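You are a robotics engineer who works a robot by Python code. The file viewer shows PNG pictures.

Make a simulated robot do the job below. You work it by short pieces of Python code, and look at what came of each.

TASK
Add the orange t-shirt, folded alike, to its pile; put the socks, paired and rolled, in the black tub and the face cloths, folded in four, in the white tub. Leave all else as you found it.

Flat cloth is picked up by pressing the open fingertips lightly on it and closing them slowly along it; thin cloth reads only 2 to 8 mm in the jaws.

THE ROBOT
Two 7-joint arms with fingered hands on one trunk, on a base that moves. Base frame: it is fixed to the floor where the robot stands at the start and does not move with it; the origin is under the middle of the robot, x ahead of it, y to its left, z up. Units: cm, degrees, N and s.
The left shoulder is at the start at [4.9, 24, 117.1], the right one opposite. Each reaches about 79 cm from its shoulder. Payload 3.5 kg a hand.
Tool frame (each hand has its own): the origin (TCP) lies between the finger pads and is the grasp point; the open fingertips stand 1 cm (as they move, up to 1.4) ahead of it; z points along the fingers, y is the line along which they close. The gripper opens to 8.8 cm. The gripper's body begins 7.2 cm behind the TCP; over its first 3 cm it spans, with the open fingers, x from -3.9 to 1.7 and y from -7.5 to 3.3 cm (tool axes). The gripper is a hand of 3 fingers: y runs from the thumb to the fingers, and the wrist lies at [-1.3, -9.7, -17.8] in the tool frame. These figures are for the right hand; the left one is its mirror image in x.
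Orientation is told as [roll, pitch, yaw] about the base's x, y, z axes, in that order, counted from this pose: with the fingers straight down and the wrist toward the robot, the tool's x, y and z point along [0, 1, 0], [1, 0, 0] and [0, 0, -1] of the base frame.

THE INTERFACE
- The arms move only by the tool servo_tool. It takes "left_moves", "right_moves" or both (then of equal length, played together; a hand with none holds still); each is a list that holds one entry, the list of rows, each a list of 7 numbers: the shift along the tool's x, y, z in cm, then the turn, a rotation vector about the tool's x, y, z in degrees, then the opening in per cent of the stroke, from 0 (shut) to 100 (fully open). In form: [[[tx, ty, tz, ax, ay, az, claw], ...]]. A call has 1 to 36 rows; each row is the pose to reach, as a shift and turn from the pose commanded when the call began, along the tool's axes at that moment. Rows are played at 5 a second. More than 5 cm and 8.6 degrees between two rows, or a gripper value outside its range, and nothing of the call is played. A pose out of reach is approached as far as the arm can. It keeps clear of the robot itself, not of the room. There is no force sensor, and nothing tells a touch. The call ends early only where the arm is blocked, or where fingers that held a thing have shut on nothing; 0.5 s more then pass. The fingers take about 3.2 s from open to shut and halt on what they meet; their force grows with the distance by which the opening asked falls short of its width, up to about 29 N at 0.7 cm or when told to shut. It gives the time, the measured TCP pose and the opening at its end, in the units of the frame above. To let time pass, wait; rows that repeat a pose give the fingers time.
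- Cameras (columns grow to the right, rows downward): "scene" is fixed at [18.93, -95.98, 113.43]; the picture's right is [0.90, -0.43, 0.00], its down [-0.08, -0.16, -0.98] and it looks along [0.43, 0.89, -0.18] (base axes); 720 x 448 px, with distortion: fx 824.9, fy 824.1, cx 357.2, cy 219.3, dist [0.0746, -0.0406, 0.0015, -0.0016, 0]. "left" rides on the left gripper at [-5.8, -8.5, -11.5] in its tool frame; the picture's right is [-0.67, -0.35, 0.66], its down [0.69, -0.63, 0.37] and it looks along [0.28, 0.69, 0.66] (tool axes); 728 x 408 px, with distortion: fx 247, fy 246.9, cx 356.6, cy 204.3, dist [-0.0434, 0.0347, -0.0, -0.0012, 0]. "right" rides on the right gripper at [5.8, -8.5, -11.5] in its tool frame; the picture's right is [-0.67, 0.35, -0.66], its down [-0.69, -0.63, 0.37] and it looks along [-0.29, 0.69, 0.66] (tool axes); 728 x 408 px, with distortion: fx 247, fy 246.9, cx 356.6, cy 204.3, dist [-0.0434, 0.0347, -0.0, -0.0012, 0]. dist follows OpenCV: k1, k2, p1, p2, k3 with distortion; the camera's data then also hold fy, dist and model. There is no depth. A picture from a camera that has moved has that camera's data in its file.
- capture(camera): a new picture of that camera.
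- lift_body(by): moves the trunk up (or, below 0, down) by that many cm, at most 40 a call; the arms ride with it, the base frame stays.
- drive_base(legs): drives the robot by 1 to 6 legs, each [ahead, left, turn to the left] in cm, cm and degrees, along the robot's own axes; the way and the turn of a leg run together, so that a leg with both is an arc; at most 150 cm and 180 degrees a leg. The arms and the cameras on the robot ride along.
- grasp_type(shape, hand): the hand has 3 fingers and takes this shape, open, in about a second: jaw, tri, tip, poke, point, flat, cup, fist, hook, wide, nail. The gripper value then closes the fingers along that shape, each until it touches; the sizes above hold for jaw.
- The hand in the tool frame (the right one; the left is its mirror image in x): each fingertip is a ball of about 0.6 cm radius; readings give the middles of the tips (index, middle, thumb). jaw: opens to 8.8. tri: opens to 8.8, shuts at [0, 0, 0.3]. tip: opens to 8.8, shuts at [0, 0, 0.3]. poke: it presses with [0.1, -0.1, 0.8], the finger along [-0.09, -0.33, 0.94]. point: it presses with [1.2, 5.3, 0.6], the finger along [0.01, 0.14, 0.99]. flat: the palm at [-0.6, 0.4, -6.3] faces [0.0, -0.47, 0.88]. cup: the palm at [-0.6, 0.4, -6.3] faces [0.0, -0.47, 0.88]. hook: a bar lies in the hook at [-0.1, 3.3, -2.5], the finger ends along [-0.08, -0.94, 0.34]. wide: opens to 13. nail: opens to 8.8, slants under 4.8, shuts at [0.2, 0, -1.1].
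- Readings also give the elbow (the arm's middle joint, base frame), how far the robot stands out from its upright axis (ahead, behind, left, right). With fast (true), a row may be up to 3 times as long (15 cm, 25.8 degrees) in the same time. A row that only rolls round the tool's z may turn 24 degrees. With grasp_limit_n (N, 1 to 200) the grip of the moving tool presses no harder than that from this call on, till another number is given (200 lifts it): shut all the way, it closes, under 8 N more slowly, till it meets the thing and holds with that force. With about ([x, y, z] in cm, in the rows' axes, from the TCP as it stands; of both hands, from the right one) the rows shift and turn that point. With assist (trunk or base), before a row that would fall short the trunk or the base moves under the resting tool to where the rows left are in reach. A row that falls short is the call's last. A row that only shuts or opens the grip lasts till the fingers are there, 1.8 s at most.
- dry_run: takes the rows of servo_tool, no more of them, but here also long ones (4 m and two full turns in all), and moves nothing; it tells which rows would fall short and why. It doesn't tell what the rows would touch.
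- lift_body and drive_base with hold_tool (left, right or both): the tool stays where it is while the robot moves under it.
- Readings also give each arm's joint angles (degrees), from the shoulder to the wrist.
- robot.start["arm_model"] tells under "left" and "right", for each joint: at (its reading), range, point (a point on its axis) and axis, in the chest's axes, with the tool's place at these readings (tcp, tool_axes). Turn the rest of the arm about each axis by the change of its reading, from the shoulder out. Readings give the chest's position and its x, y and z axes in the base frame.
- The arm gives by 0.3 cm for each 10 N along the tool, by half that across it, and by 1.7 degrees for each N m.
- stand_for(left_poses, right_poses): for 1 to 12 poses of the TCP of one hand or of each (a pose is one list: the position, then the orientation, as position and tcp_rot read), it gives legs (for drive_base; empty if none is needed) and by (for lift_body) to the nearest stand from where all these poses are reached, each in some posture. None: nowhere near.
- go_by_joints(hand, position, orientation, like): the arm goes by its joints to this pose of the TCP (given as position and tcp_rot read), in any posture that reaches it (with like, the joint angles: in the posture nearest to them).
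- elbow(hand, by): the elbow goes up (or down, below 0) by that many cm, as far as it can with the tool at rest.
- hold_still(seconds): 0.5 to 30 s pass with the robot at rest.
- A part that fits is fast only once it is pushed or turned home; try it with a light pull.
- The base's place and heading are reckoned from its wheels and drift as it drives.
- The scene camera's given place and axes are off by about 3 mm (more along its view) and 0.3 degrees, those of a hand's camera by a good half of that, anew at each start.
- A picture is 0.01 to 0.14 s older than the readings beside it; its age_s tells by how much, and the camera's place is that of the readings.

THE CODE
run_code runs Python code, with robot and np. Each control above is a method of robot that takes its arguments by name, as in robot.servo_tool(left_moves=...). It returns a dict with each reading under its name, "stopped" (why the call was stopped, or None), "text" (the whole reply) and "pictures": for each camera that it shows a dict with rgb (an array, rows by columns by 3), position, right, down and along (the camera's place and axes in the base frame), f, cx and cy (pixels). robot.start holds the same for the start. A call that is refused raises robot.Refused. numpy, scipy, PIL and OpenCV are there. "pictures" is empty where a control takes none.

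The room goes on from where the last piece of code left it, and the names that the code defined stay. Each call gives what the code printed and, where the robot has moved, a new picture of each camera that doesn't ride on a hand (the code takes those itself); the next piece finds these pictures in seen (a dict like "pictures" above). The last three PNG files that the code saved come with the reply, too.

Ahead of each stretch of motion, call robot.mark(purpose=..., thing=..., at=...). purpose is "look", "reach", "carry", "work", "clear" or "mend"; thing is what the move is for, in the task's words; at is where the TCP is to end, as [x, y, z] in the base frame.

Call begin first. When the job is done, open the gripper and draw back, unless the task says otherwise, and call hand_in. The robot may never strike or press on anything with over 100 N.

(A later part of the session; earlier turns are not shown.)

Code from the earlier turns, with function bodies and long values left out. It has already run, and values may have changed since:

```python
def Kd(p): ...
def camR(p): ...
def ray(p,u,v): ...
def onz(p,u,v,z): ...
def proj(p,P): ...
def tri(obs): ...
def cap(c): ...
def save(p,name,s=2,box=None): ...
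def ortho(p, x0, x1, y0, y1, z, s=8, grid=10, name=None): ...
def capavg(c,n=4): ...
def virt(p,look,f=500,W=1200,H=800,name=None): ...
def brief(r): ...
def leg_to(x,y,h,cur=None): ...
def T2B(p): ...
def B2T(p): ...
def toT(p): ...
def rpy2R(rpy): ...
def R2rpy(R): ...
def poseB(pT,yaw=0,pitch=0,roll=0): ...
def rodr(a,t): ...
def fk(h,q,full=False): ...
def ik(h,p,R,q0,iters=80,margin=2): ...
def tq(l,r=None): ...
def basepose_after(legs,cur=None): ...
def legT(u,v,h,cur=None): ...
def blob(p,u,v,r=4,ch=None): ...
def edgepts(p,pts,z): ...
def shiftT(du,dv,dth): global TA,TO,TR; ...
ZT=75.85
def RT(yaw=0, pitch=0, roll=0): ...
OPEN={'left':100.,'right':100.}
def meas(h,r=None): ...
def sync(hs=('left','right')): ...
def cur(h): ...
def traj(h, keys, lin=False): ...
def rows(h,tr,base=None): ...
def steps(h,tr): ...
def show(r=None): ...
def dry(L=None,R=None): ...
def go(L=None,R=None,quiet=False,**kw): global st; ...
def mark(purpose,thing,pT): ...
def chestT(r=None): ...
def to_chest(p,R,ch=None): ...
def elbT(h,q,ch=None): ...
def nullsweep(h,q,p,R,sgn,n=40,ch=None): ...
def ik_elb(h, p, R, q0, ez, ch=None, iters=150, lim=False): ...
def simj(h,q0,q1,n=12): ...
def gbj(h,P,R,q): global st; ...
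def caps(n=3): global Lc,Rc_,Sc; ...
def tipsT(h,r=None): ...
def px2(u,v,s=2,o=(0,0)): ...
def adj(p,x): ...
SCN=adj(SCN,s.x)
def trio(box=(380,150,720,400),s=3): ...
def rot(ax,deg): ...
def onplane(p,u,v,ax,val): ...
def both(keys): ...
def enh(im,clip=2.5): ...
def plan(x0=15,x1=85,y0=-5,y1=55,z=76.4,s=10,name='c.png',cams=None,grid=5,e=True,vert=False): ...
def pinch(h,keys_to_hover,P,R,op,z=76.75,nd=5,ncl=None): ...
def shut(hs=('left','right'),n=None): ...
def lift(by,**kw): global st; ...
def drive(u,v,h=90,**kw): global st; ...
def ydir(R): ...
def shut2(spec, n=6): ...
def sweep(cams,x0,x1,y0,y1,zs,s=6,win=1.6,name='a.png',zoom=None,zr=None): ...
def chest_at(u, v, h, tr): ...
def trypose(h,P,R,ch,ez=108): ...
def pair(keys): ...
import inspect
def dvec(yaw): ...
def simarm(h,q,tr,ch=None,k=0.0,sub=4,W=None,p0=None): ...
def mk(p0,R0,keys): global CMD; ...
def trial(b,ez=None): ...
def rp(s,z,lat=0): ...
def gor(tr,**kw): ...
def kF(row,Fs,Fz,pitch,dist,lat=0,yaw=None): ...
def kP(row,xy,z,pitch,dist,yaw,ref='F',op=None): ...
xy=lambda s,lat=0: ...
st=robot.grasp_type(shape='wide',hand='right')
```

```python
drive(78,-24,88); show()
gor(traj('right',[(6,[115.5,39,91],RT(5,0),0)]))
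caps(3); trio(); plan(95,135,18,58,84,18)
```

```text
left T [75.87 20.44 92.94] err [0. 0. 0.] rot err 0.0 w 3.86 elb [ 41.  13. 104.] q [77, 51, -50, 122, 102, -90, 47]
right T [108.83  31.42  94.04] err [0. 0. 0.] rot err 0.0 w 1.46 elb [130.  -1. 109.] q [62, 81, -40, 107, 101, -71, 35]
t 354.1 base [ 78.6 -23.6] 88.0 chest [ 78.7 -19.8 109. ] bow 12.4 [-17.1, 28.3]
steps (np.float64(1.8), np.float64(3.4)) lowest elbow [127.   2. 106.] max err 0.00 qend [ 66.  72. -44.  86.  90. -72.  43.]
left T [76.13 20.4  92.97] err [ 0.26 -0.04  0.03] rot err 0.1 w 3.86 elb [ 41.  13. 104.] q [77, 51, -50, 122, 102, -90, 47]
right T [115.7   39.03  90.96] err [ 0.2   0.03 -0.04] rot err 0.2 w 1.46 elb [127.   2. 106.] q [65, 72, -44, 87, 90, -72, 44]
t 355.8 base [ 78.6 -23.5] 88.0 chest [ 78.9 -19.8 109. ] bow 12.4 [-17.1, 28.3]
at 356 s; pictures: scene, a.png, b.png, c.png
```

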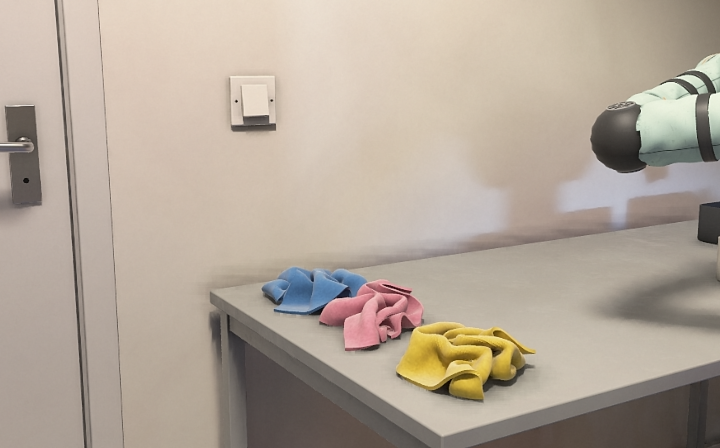

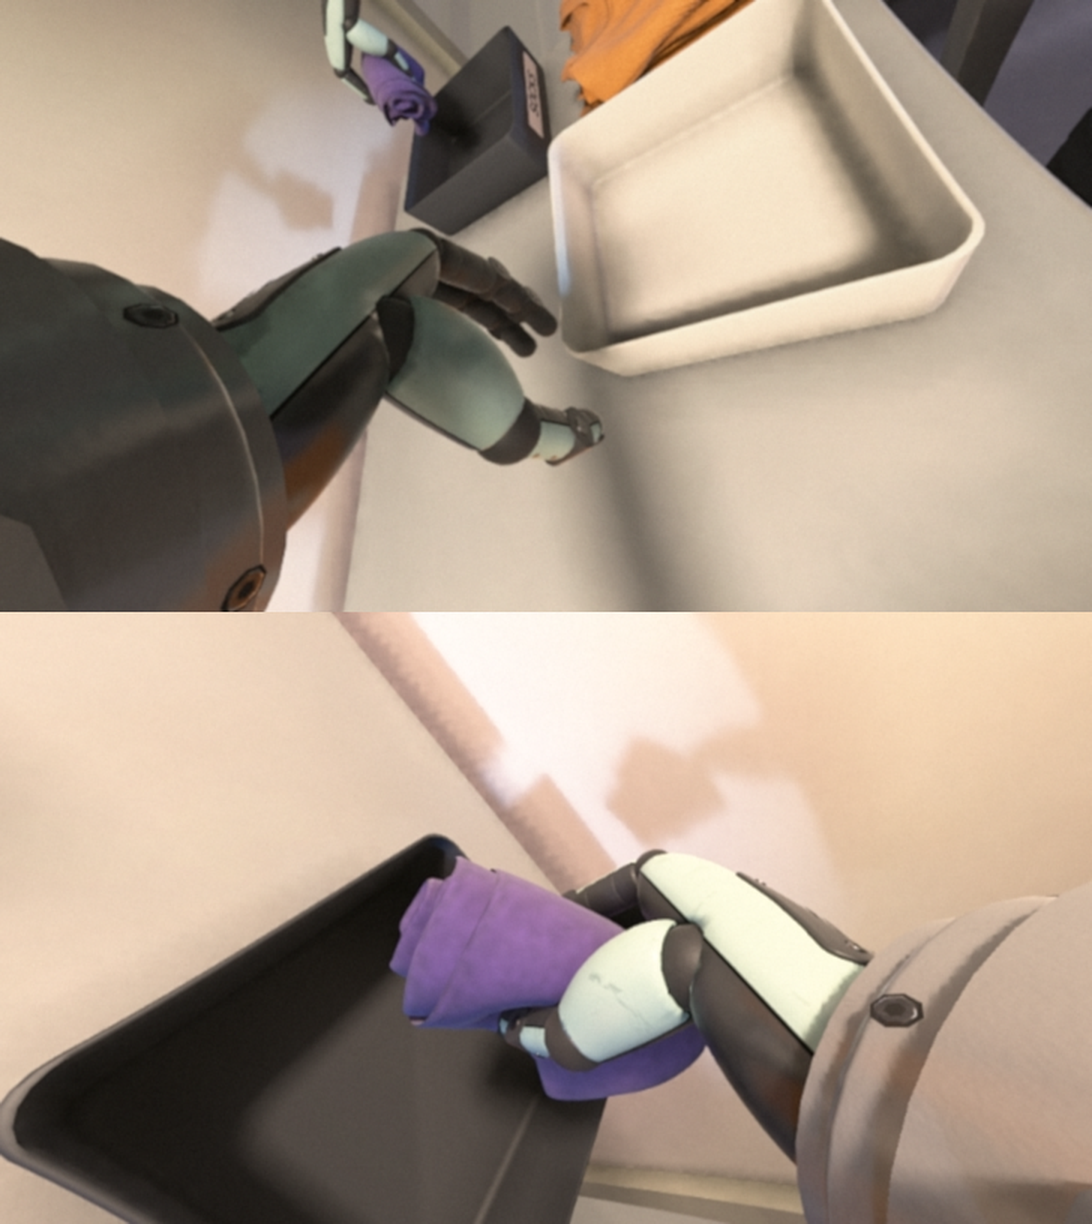

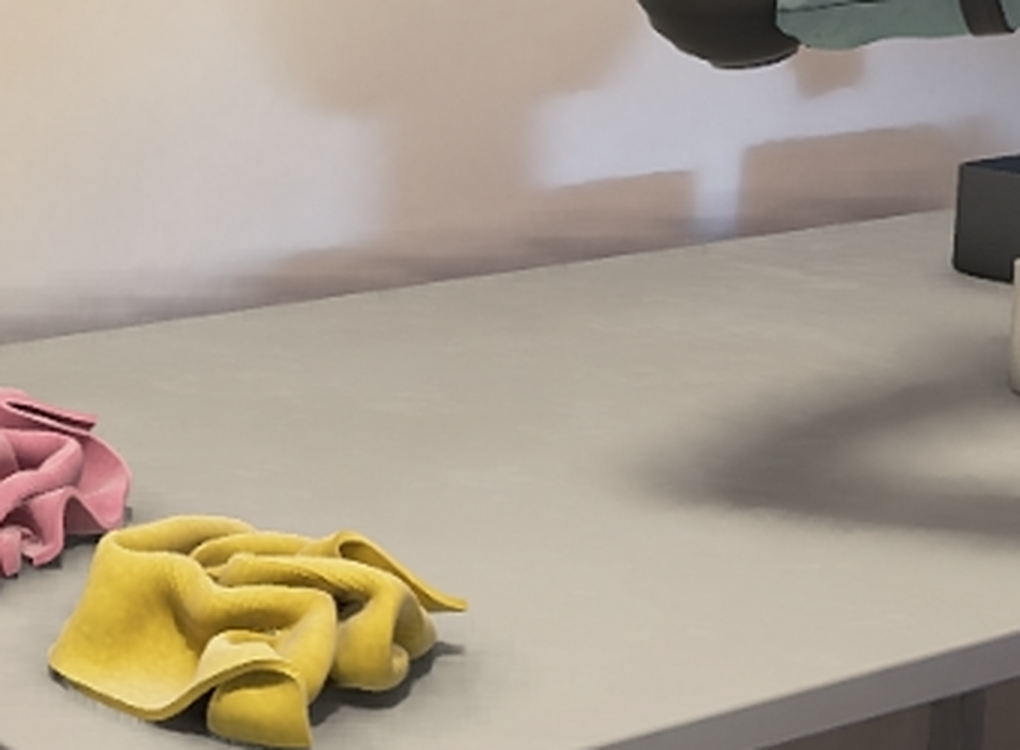

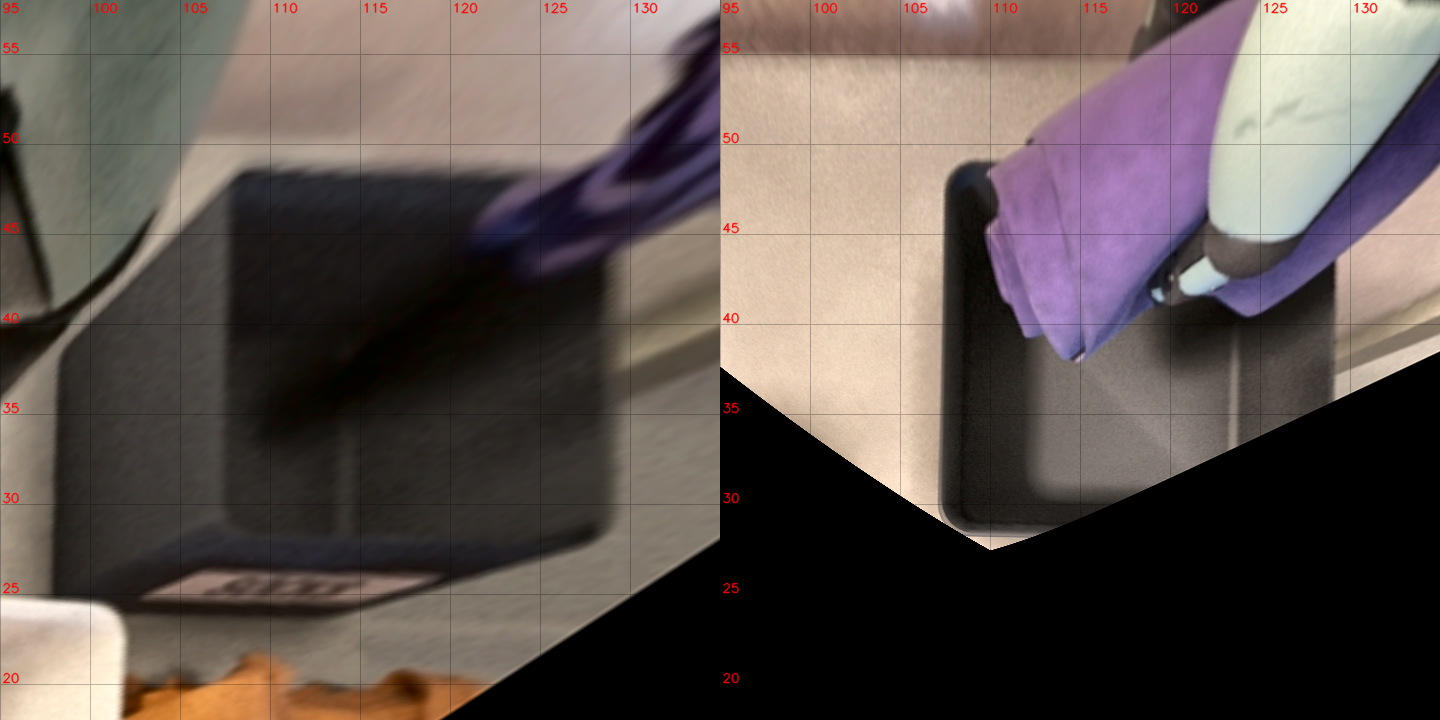

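```python
gor(traj('right',[(4,[117.6,41.2,83],RT(0,0),0),(6,[117.7,41.0,79.9],RT(0,0),0),(9,[117.7,38.9,78.3],RT(0,0),0)]))
caps(3); save(Rc_,'c.png',2)
mark('clear','socks',[116,39,93])
gor(traj('right',[(8,[117.7,38.9,78.2],RT(0,0),78),(14,[117.5,39.5,87],RT(0,0),80),(18,[116,41,94],RT(10,-14),60)]))
caps(3); save(Rc_,'b.png',2); save(Lc,'a.png',2)
```

```text
steps (np.float64(2.5), np.float64(1.3)) lowest elbow [126.   3. 100.] max err 0.00 qend [ 55.  65. -47.  80.  74. -57.  44.]
left T [76.12 20.36 93.  ] err [ 0.25 -0.08  0.06] rot err 0.1 w 3.86 elb [ 41.  13. 104.] q [77, 51, -50, 122, 102, -90, 47]
right T [117.81  38.88  78.31] err [ 0.11 -0.02  0.01] rot err 0.3 w 1.46 elb [127.   1. 101.] q [54, 65, -46, 80, 74, -57, 43]
t 361.7 base [ 78.6 -23.5] 88.0 chest [ 78.9 -19.8 109.1] bow 12.3 [-17.1, 28.3]
steps (np.float64(2.0), np.float64(4.3)) lowest elbow [126.   2. 100.] max err 0.00 qend [ 81.  61. -47.  62. 106. -94.  33.]
left T [76.09 20.4  92.96] err [ 0.22 -0.04  0.02] rot err 0.1 w 3.86 elb [ 41.  13. 104.] q [77, 51, -50, 122, 102, -90, 47]
right T [116.21  40.99  93.94] err [ 0.21 -0.01 -0.06] rot err 0.2 w 8.09 elb [123.   8. 108.] q [80, 62, -46, 63, 106, -95, 33]
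t 369.2 base [ 78.6 -23.5] 88.0 chest [ 78.8 -19.7 109. ] bow 12.4 [-17.1, 28.3]
at 369 s; pictures: scene, c.png, b.png, a.png
```

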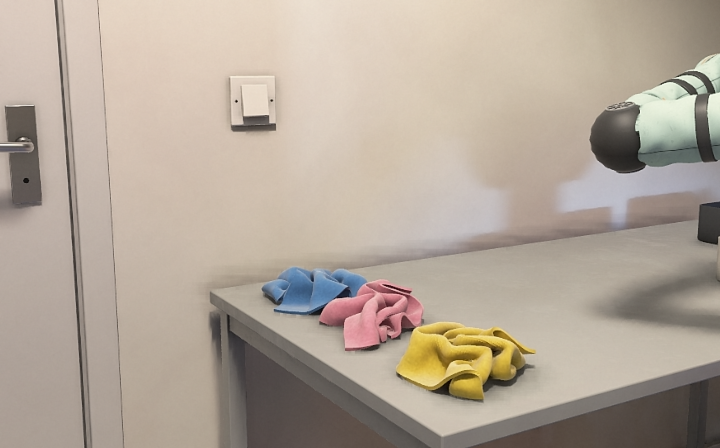

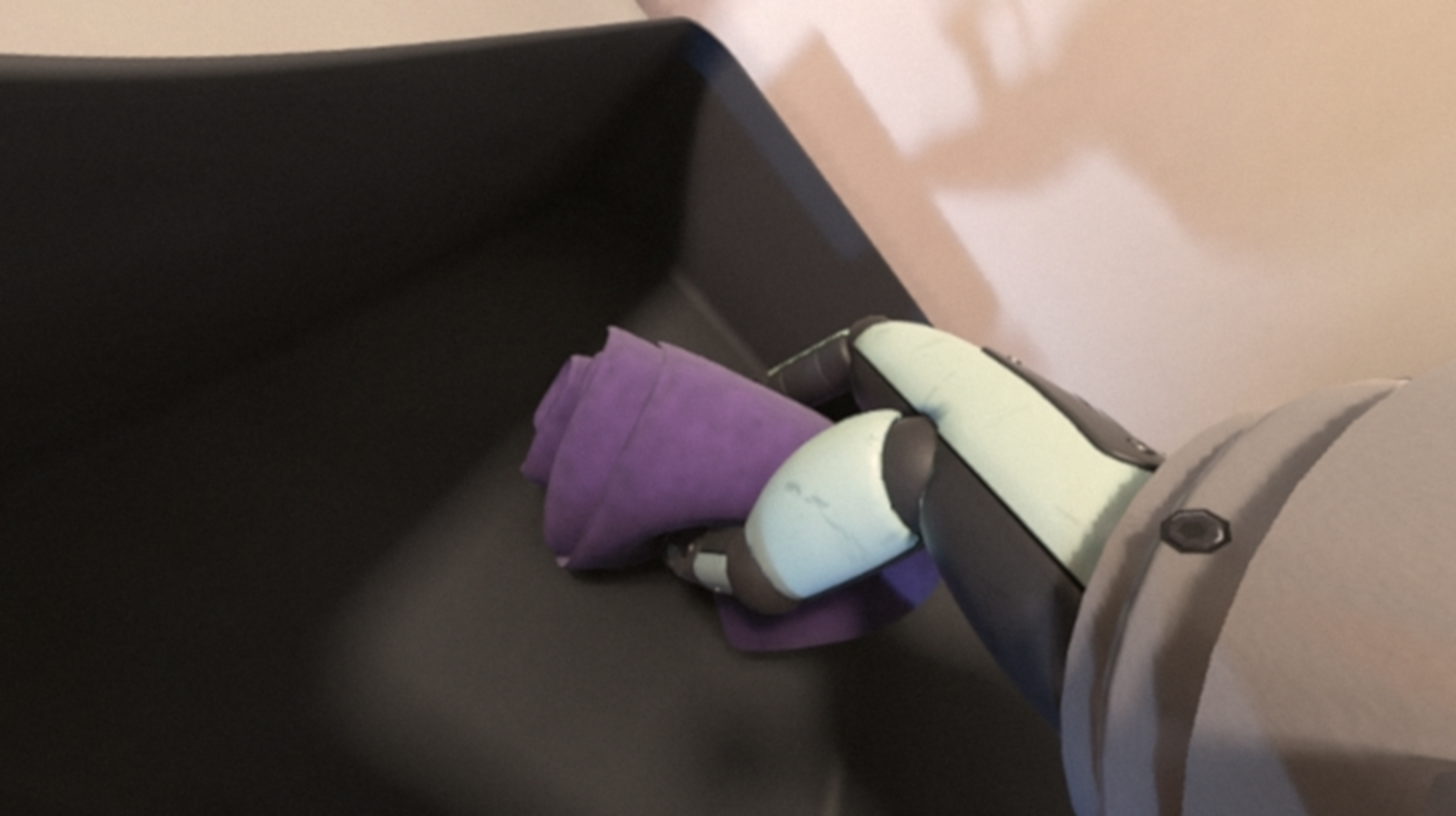

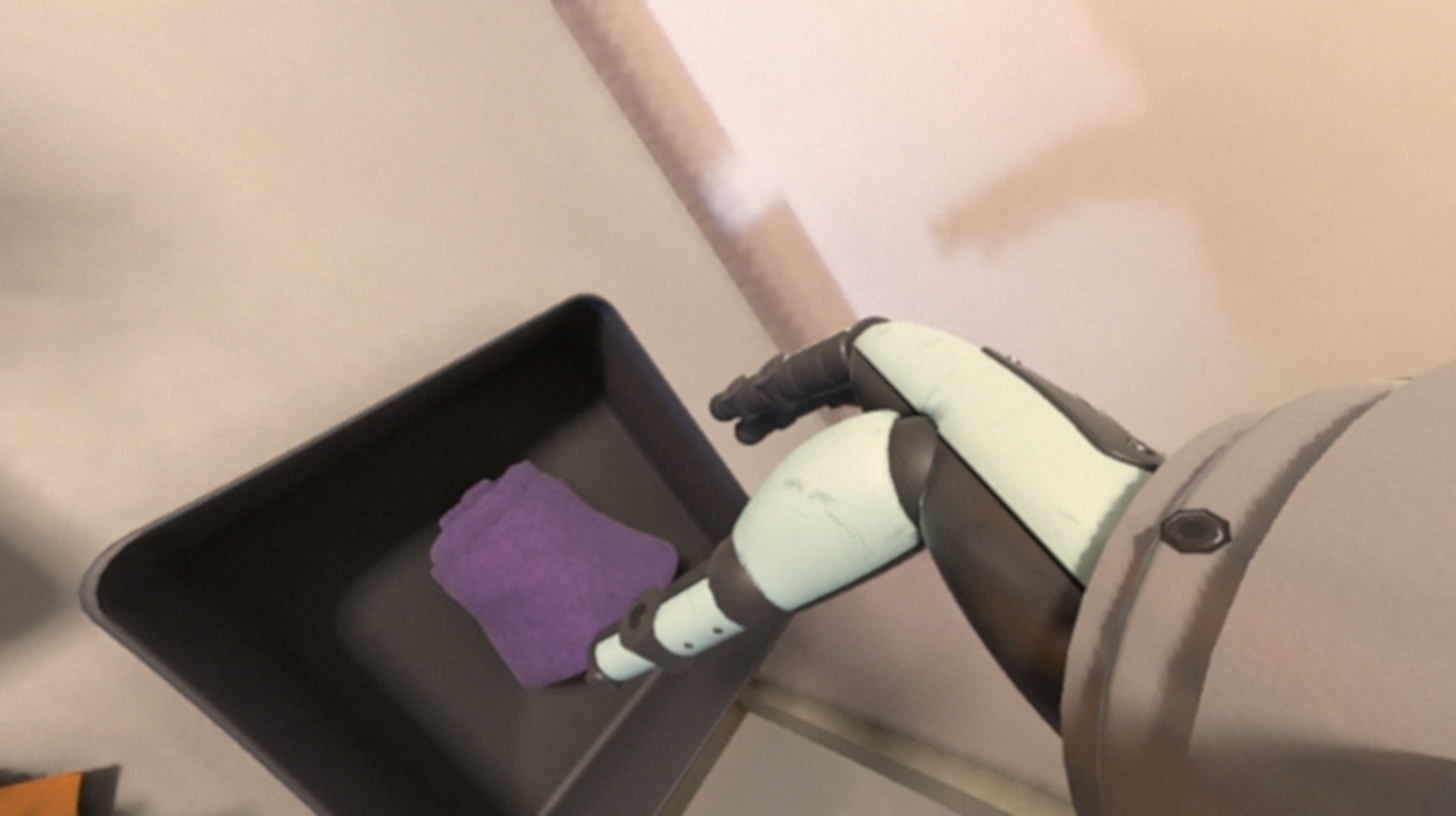

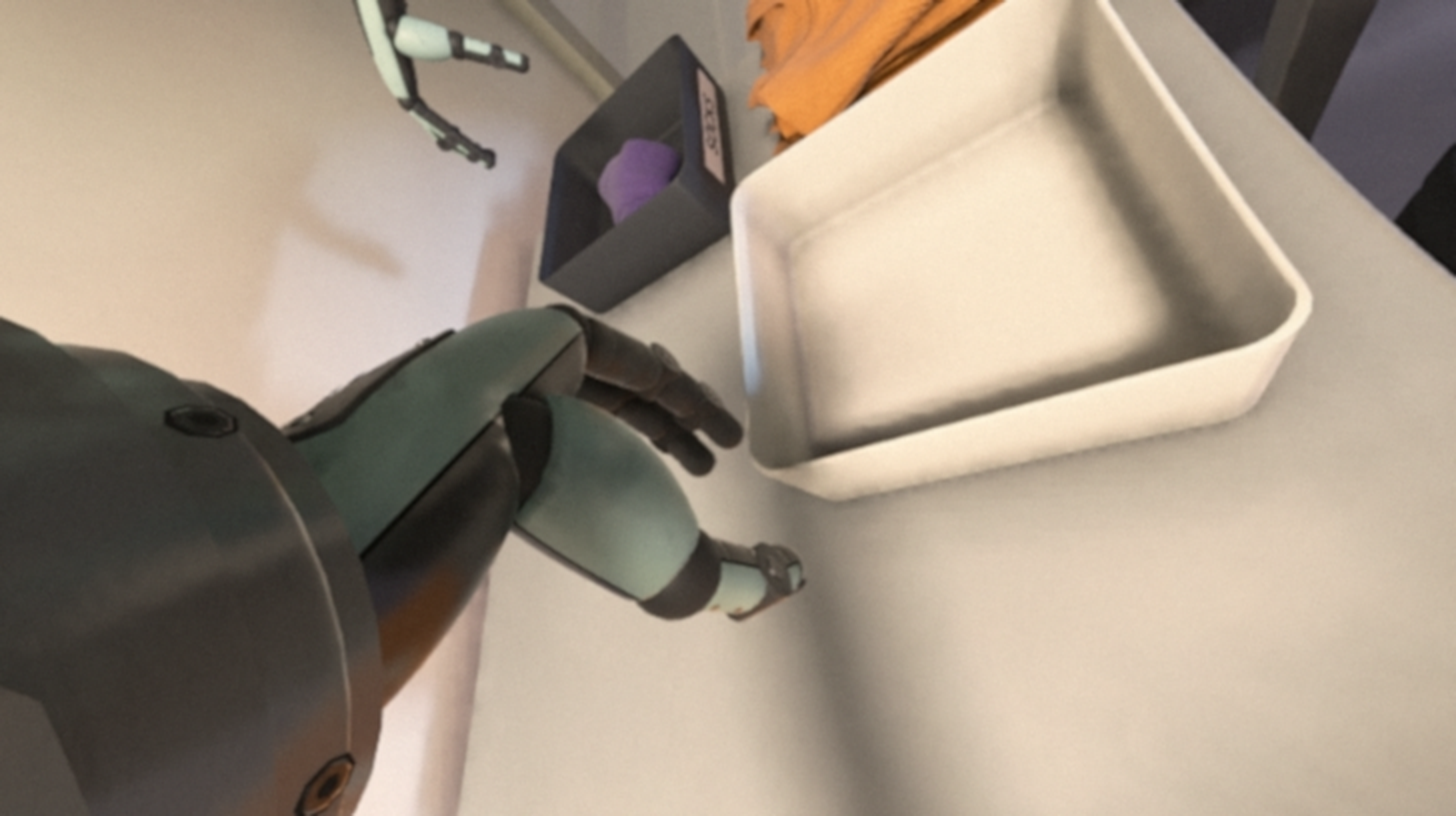

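```python
import time
caps(6)
save(Sc,'a.png',9,(385,305,545,410)); save(Sc,'b.png',9,(255,255,435,360))
plan(70,110,-2,32,84.5,18,cams=(Lc,))
```

```text
at 369 s; pictures: a.png, b.png, c.png
```

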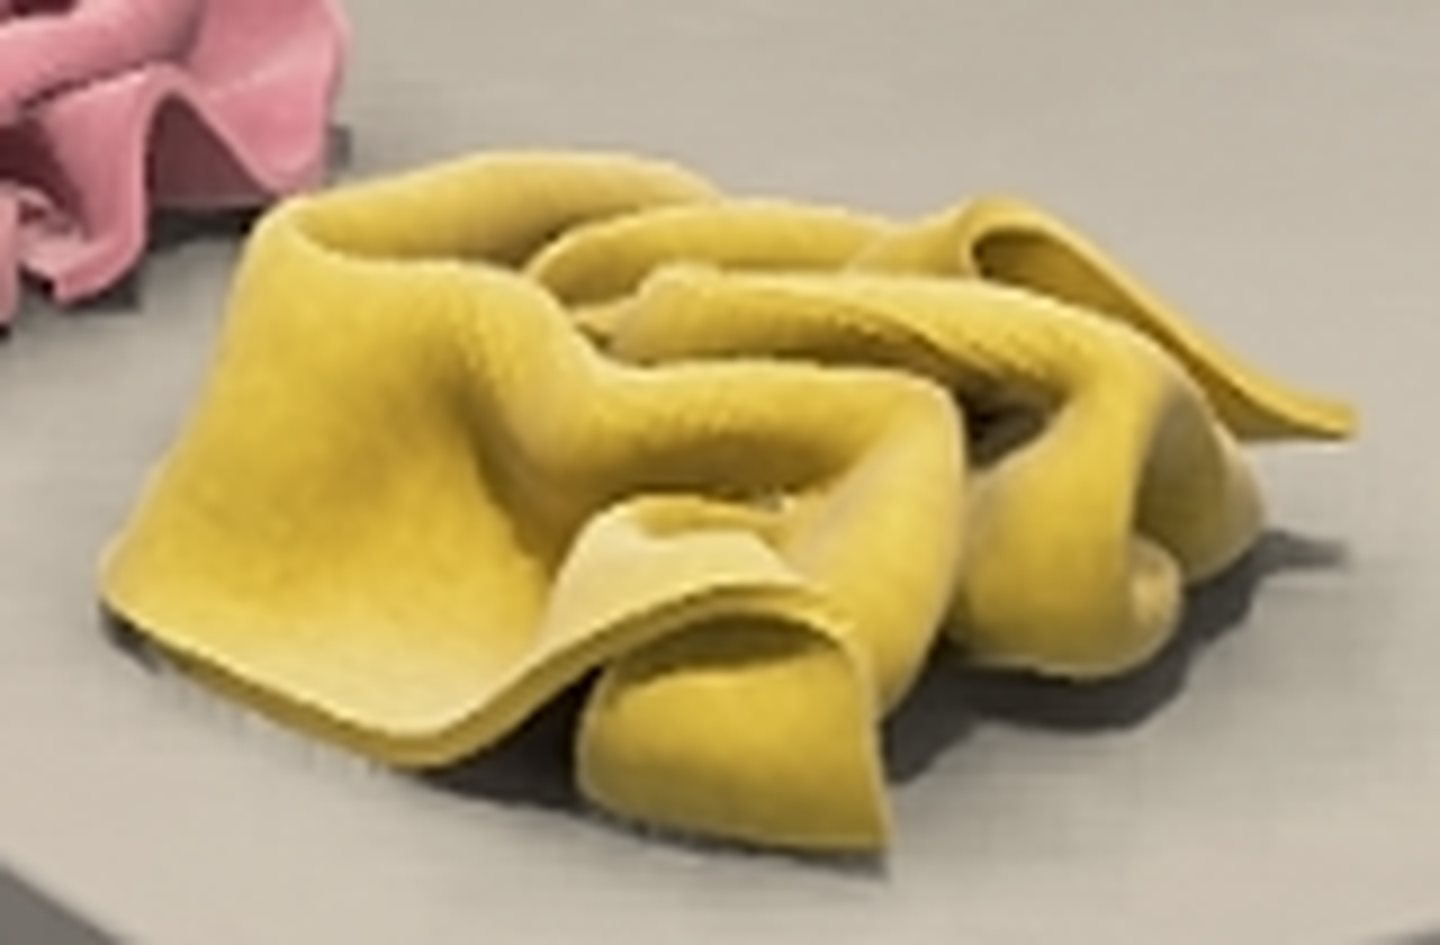

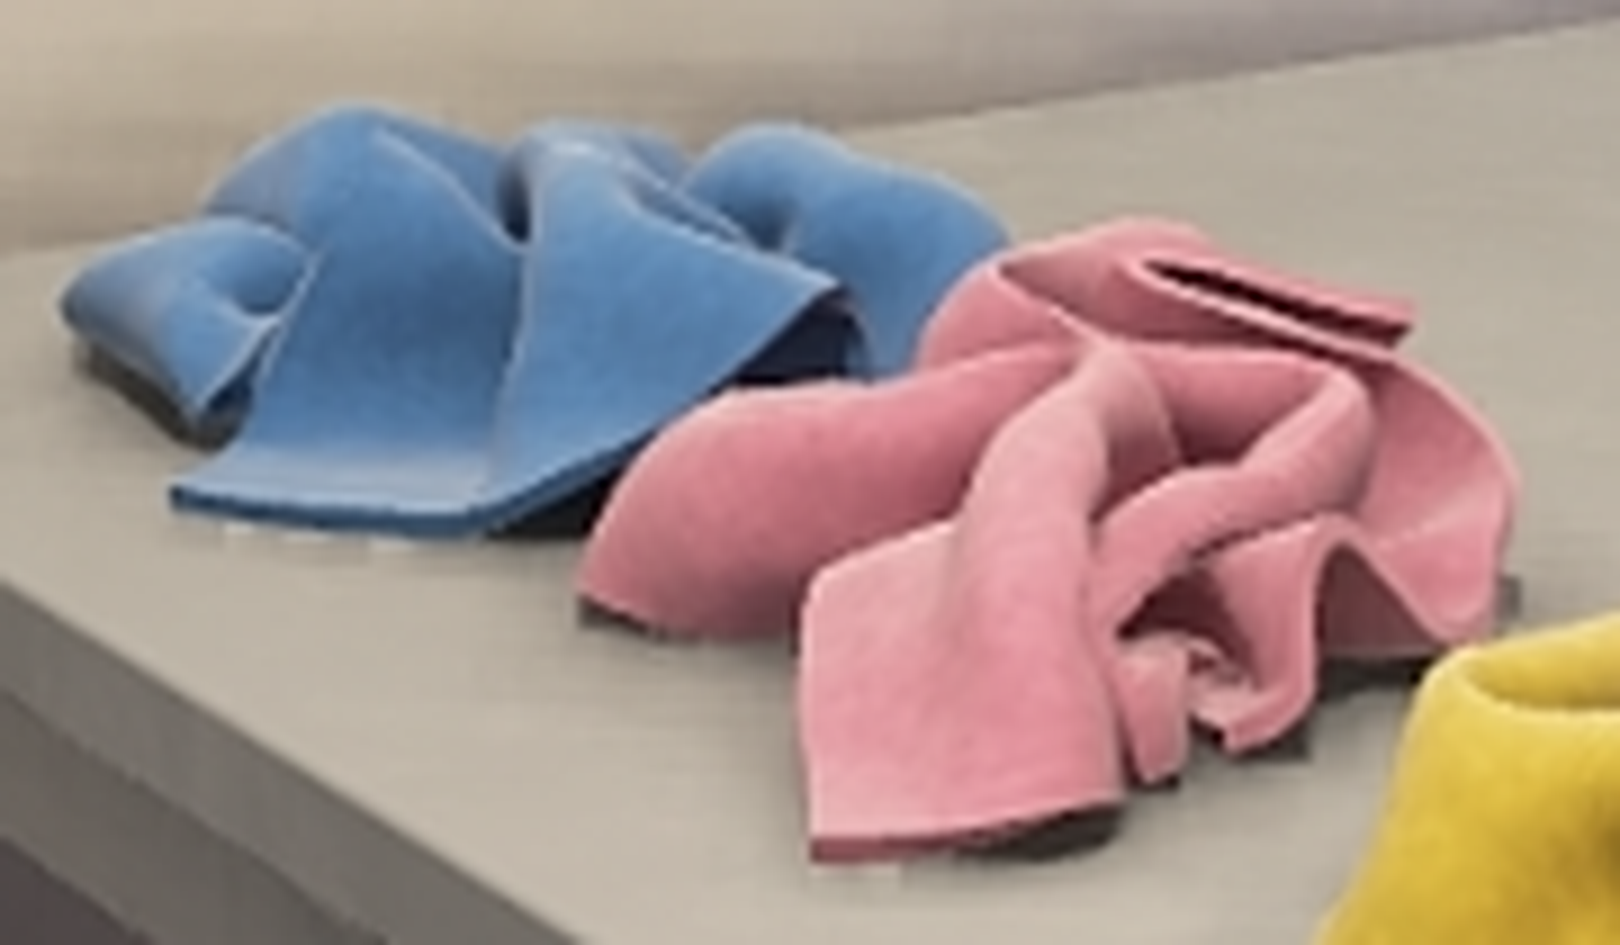

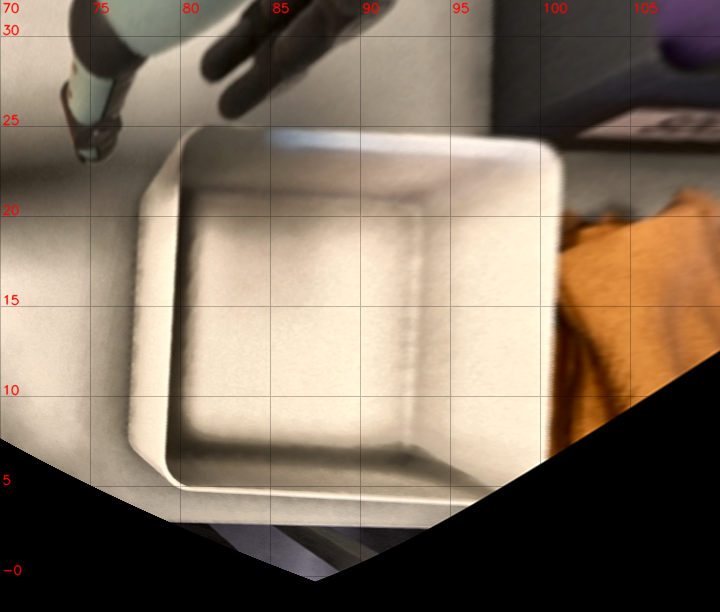

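```python
print(SCN['position'],SCN['along'])
for nm,(x,y),z in [('front',(885,845),0.8),('right',(1355,420),2.6),('left',(105,590),0.7),('mid',(420,745),0.6)]:
    print(nm,onz(Sc,385+x/9,305+y/9,ZT+z).round(1))
for nm,(x,y),z in [('pinkfront',(815,850),0.4),('pinkleft',(585,595),0.8),('pink3',(1230,740),0.8),('blue',(175,495),0.5),('blue2',(200,415),1)]:
    print(nm,onz(Sc,255+x/9,255+y/9,ZT+z).round(1))
```

```text
[-49.17403686 -64.27166478 113.71277322] [ 0.50805429  0.84165701 -0.18327327]
front [ 8.7  3.9 76.6]
right [21.1  8.9 78.4]
left [ 5.3 16.4 76.6]
mid [ 5.9  9.9 76.4]
pinkfront [ 4.2 27.  76.2]
pinkleft [ 6.6 38.6 76.6]
pink3 [11.6 27.1 76.6]
blue [ 3.7 48.  76.4]
blue2 [ 5.4 50.7 76.8]
at 369 s; pictures: none, as the robot has not moved
```

```python
mark('reach','face cloths',[21,9,79])
st=robot.grasp_type(shape='jaw',hand='right'); sync(); OPEN['right']=100
drive(28,-32,90); show()
L=traj('left',[(14,[8,8,92],RT(-15,-18),45)])
R=traj('right',[(14,[29,13,91],RT(65,-14),45)])
for h,t in (('left',L),('right',R)): print(simarm(h,st[h+'_joint angles'],t)[-1])
q=dry(L,R)
if 'every row is in reach' in q['text']:
    go(L,R); caps(4); trio(); plan(-2,30,-2,30,ZT+2.5,24)
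```

```text
left T [23.04 11.13 92.97] err [0. 0. 0.] rot err 0.0 w 3.86 elb [-12.   2. 104.] q [77, 51, -50, 122, 102, -90, 47]
right T [62.52 32.99 93.96] err [0. 0. 0.] rot err 0.0 w 8.65 elb [ 70.   0. 108.] q [80, 62, -46, 63, 106, -95, 33]
t 373.6 base [ 27.5 -32.9] 90.0 chest [ 27.1 -28.9 109. ] bow 12.4 [-17.1, 28.3]
(array([ 77.04786066,  77.69883723, -55.23839199, 134.57118837,
       108.52741965, -98.21710277,  90.81174101]), array([-21.00722824,  -5.53565256, 111.02690089]), np.float64(1.7516739279506816e-10), array([  5.81345837,   4.73812269, 111.90512066]))
(array([ 82.33625254,  42.05351229, -55.73019386, 109.29239344,
       106.29555515, -96.89108824,  45.45695737]), array([ 61.33051264,   4.88566567, 104.54203455]), np.float64(5.866733058334224e-10), array([ 34.15777287,  11.98558544, 110.58923091]))
left (np.float64(1.1), np.float64(3.5)) 14
right (np.float64(2.8), np.float64(3.8)) 14
every row is in reach
left fingertips at the last pose, as now bent (base frame): [[71.9, -16.1, 90.9], [70.5, -15.8, 90.9], [70.5, -20.8, 92.6]]
right fingertips at the last pose, as now bent (base frame): [[87.1, -10.7, 89.6], [87.5, -9.3, 89.4], [96.2, -13.6, 92.1]]
left T [ 7.94  7.99 91.97] err [-0.06 -0.01 -0.03] rot err 0.3 w 3.86 elb [-21.  -6. 112.] q [78, 78, -56, 135, 108, -97, 91]
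right T [29.03 13.02 90.96] err [ 0.03  0.02 -0.04] rot err 0.4 w 3.98 elb [ 61.   5. 105.] q [83, 42, -56, 110, 107, -97, 46]
t 377.4 base [ 27.5 -32.9] 90.0 chest [ 27. -29. 109.] bow 12.4 [-17.1, 28.3]
at 377 s; pictures: scene, a.png, b.png, c.png
```

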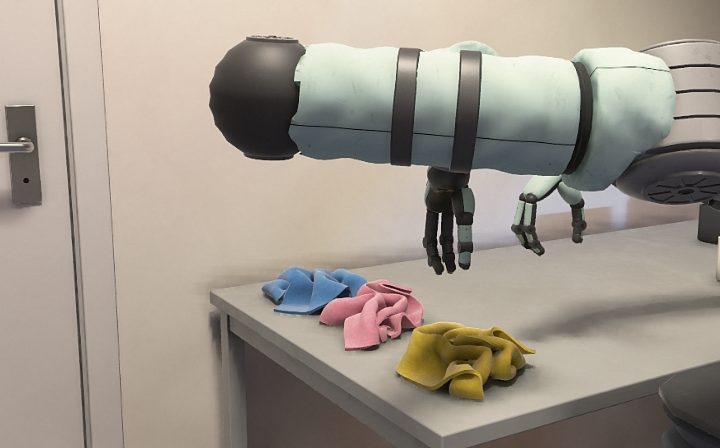

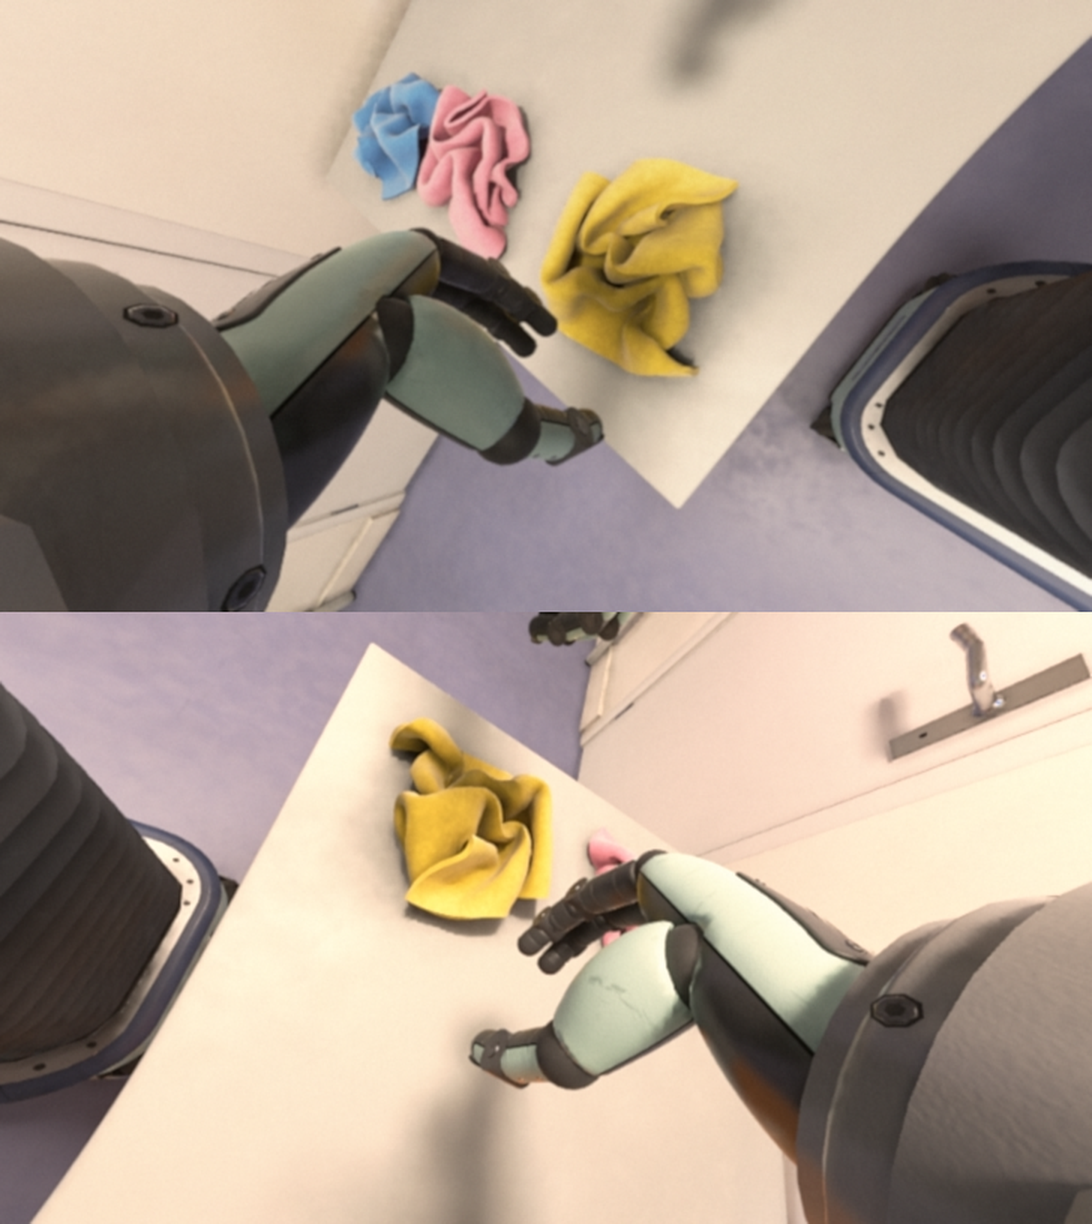

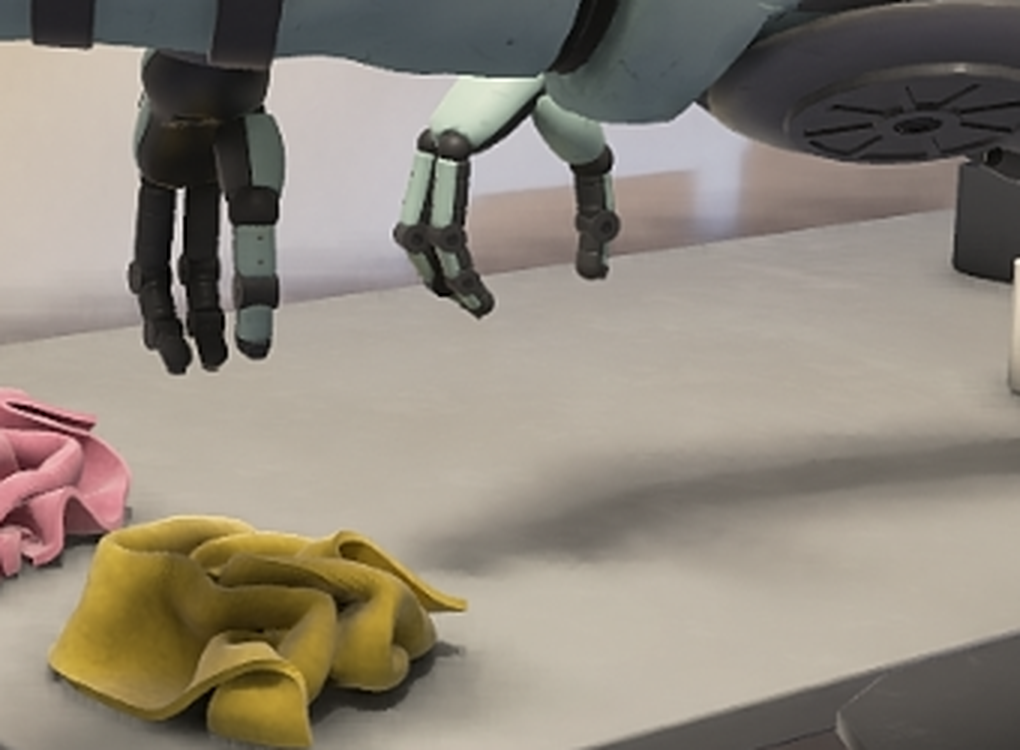

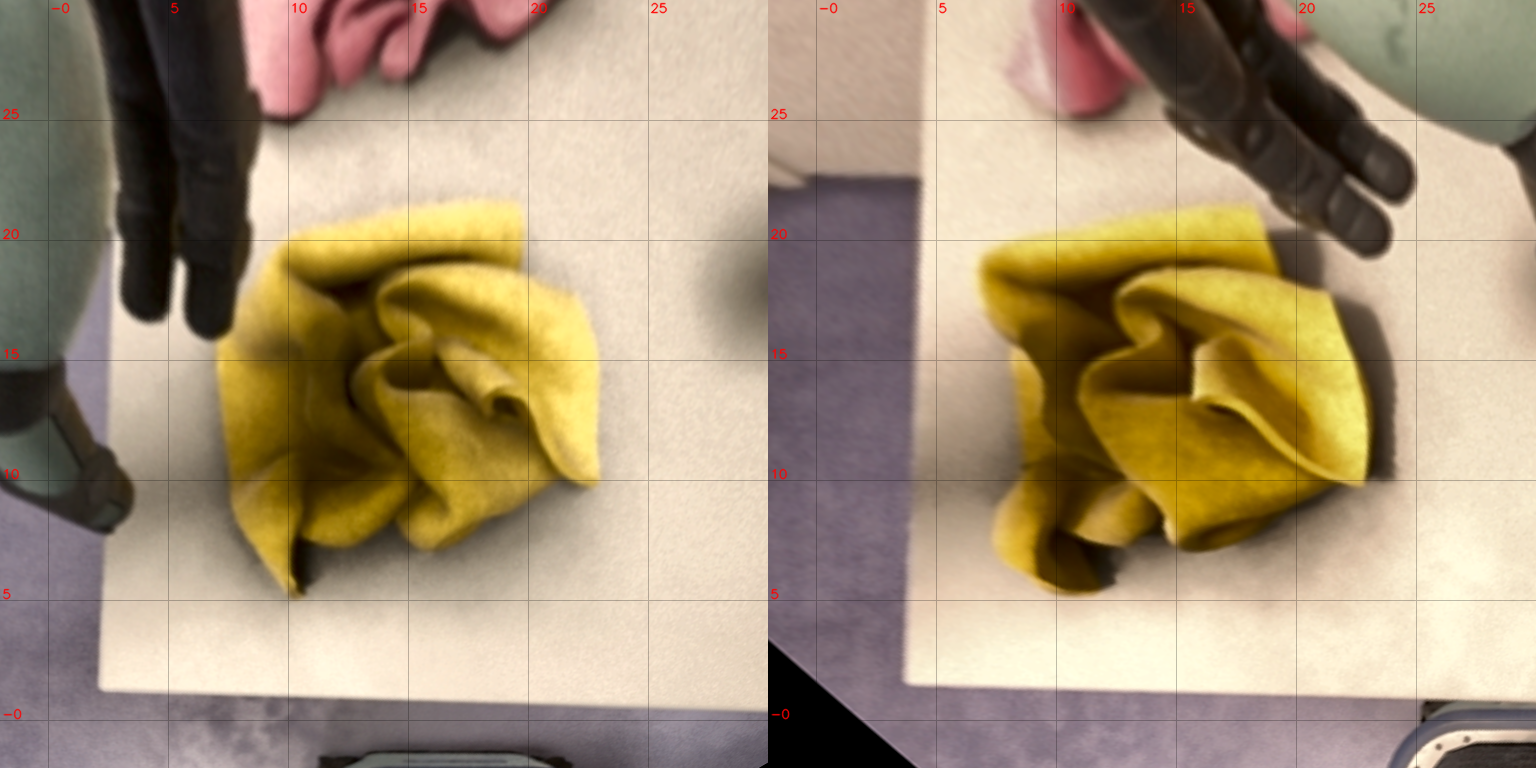

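```python
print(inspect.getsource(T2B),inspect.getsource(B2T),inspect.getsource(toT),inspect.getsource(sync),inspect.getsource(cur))
s=1/1.5
X,res=tri([(Lc,678*s,508*s),(Rc_,371*s,(643-612)*s)]); print(X,res)
for p,pts in ((Lc,[(678,508),(800,345),(950,190),(1085,45),(600,445),(520,372)]),(Rc_,[(371,31),(300,165),(200,335),(100,500),(35,605),(480,103),(580,170)])):
    print([onz(p,u*s,v*s,ZT)[:2].round(1).tolist() for u,v in pts])
save(Lc,'a.png',8,(345,90,505,265)); save(Rc_,'b.png',8,(245,55,385,220))
```

```text
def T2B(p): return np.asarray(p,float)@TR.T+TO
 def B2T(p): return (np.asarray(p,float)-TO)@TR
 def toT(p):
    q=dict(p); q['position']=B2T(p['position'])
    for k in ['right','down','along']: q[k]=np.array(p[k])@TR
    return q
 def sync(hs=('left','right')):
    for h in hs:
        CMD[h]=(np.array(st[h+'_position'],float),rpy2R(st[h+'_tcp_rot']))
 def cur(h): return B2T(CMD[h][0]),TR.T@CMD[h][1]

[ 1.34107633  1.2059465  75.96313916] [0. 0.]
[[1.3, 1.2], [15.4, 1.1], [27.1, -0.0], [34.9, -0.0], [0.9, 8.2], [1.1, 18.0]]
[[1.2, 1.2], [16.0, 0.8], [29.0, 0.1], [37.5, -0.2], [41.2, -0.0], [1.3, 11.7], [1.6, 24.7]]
at 377 s; pictures: a.png, b.png
```

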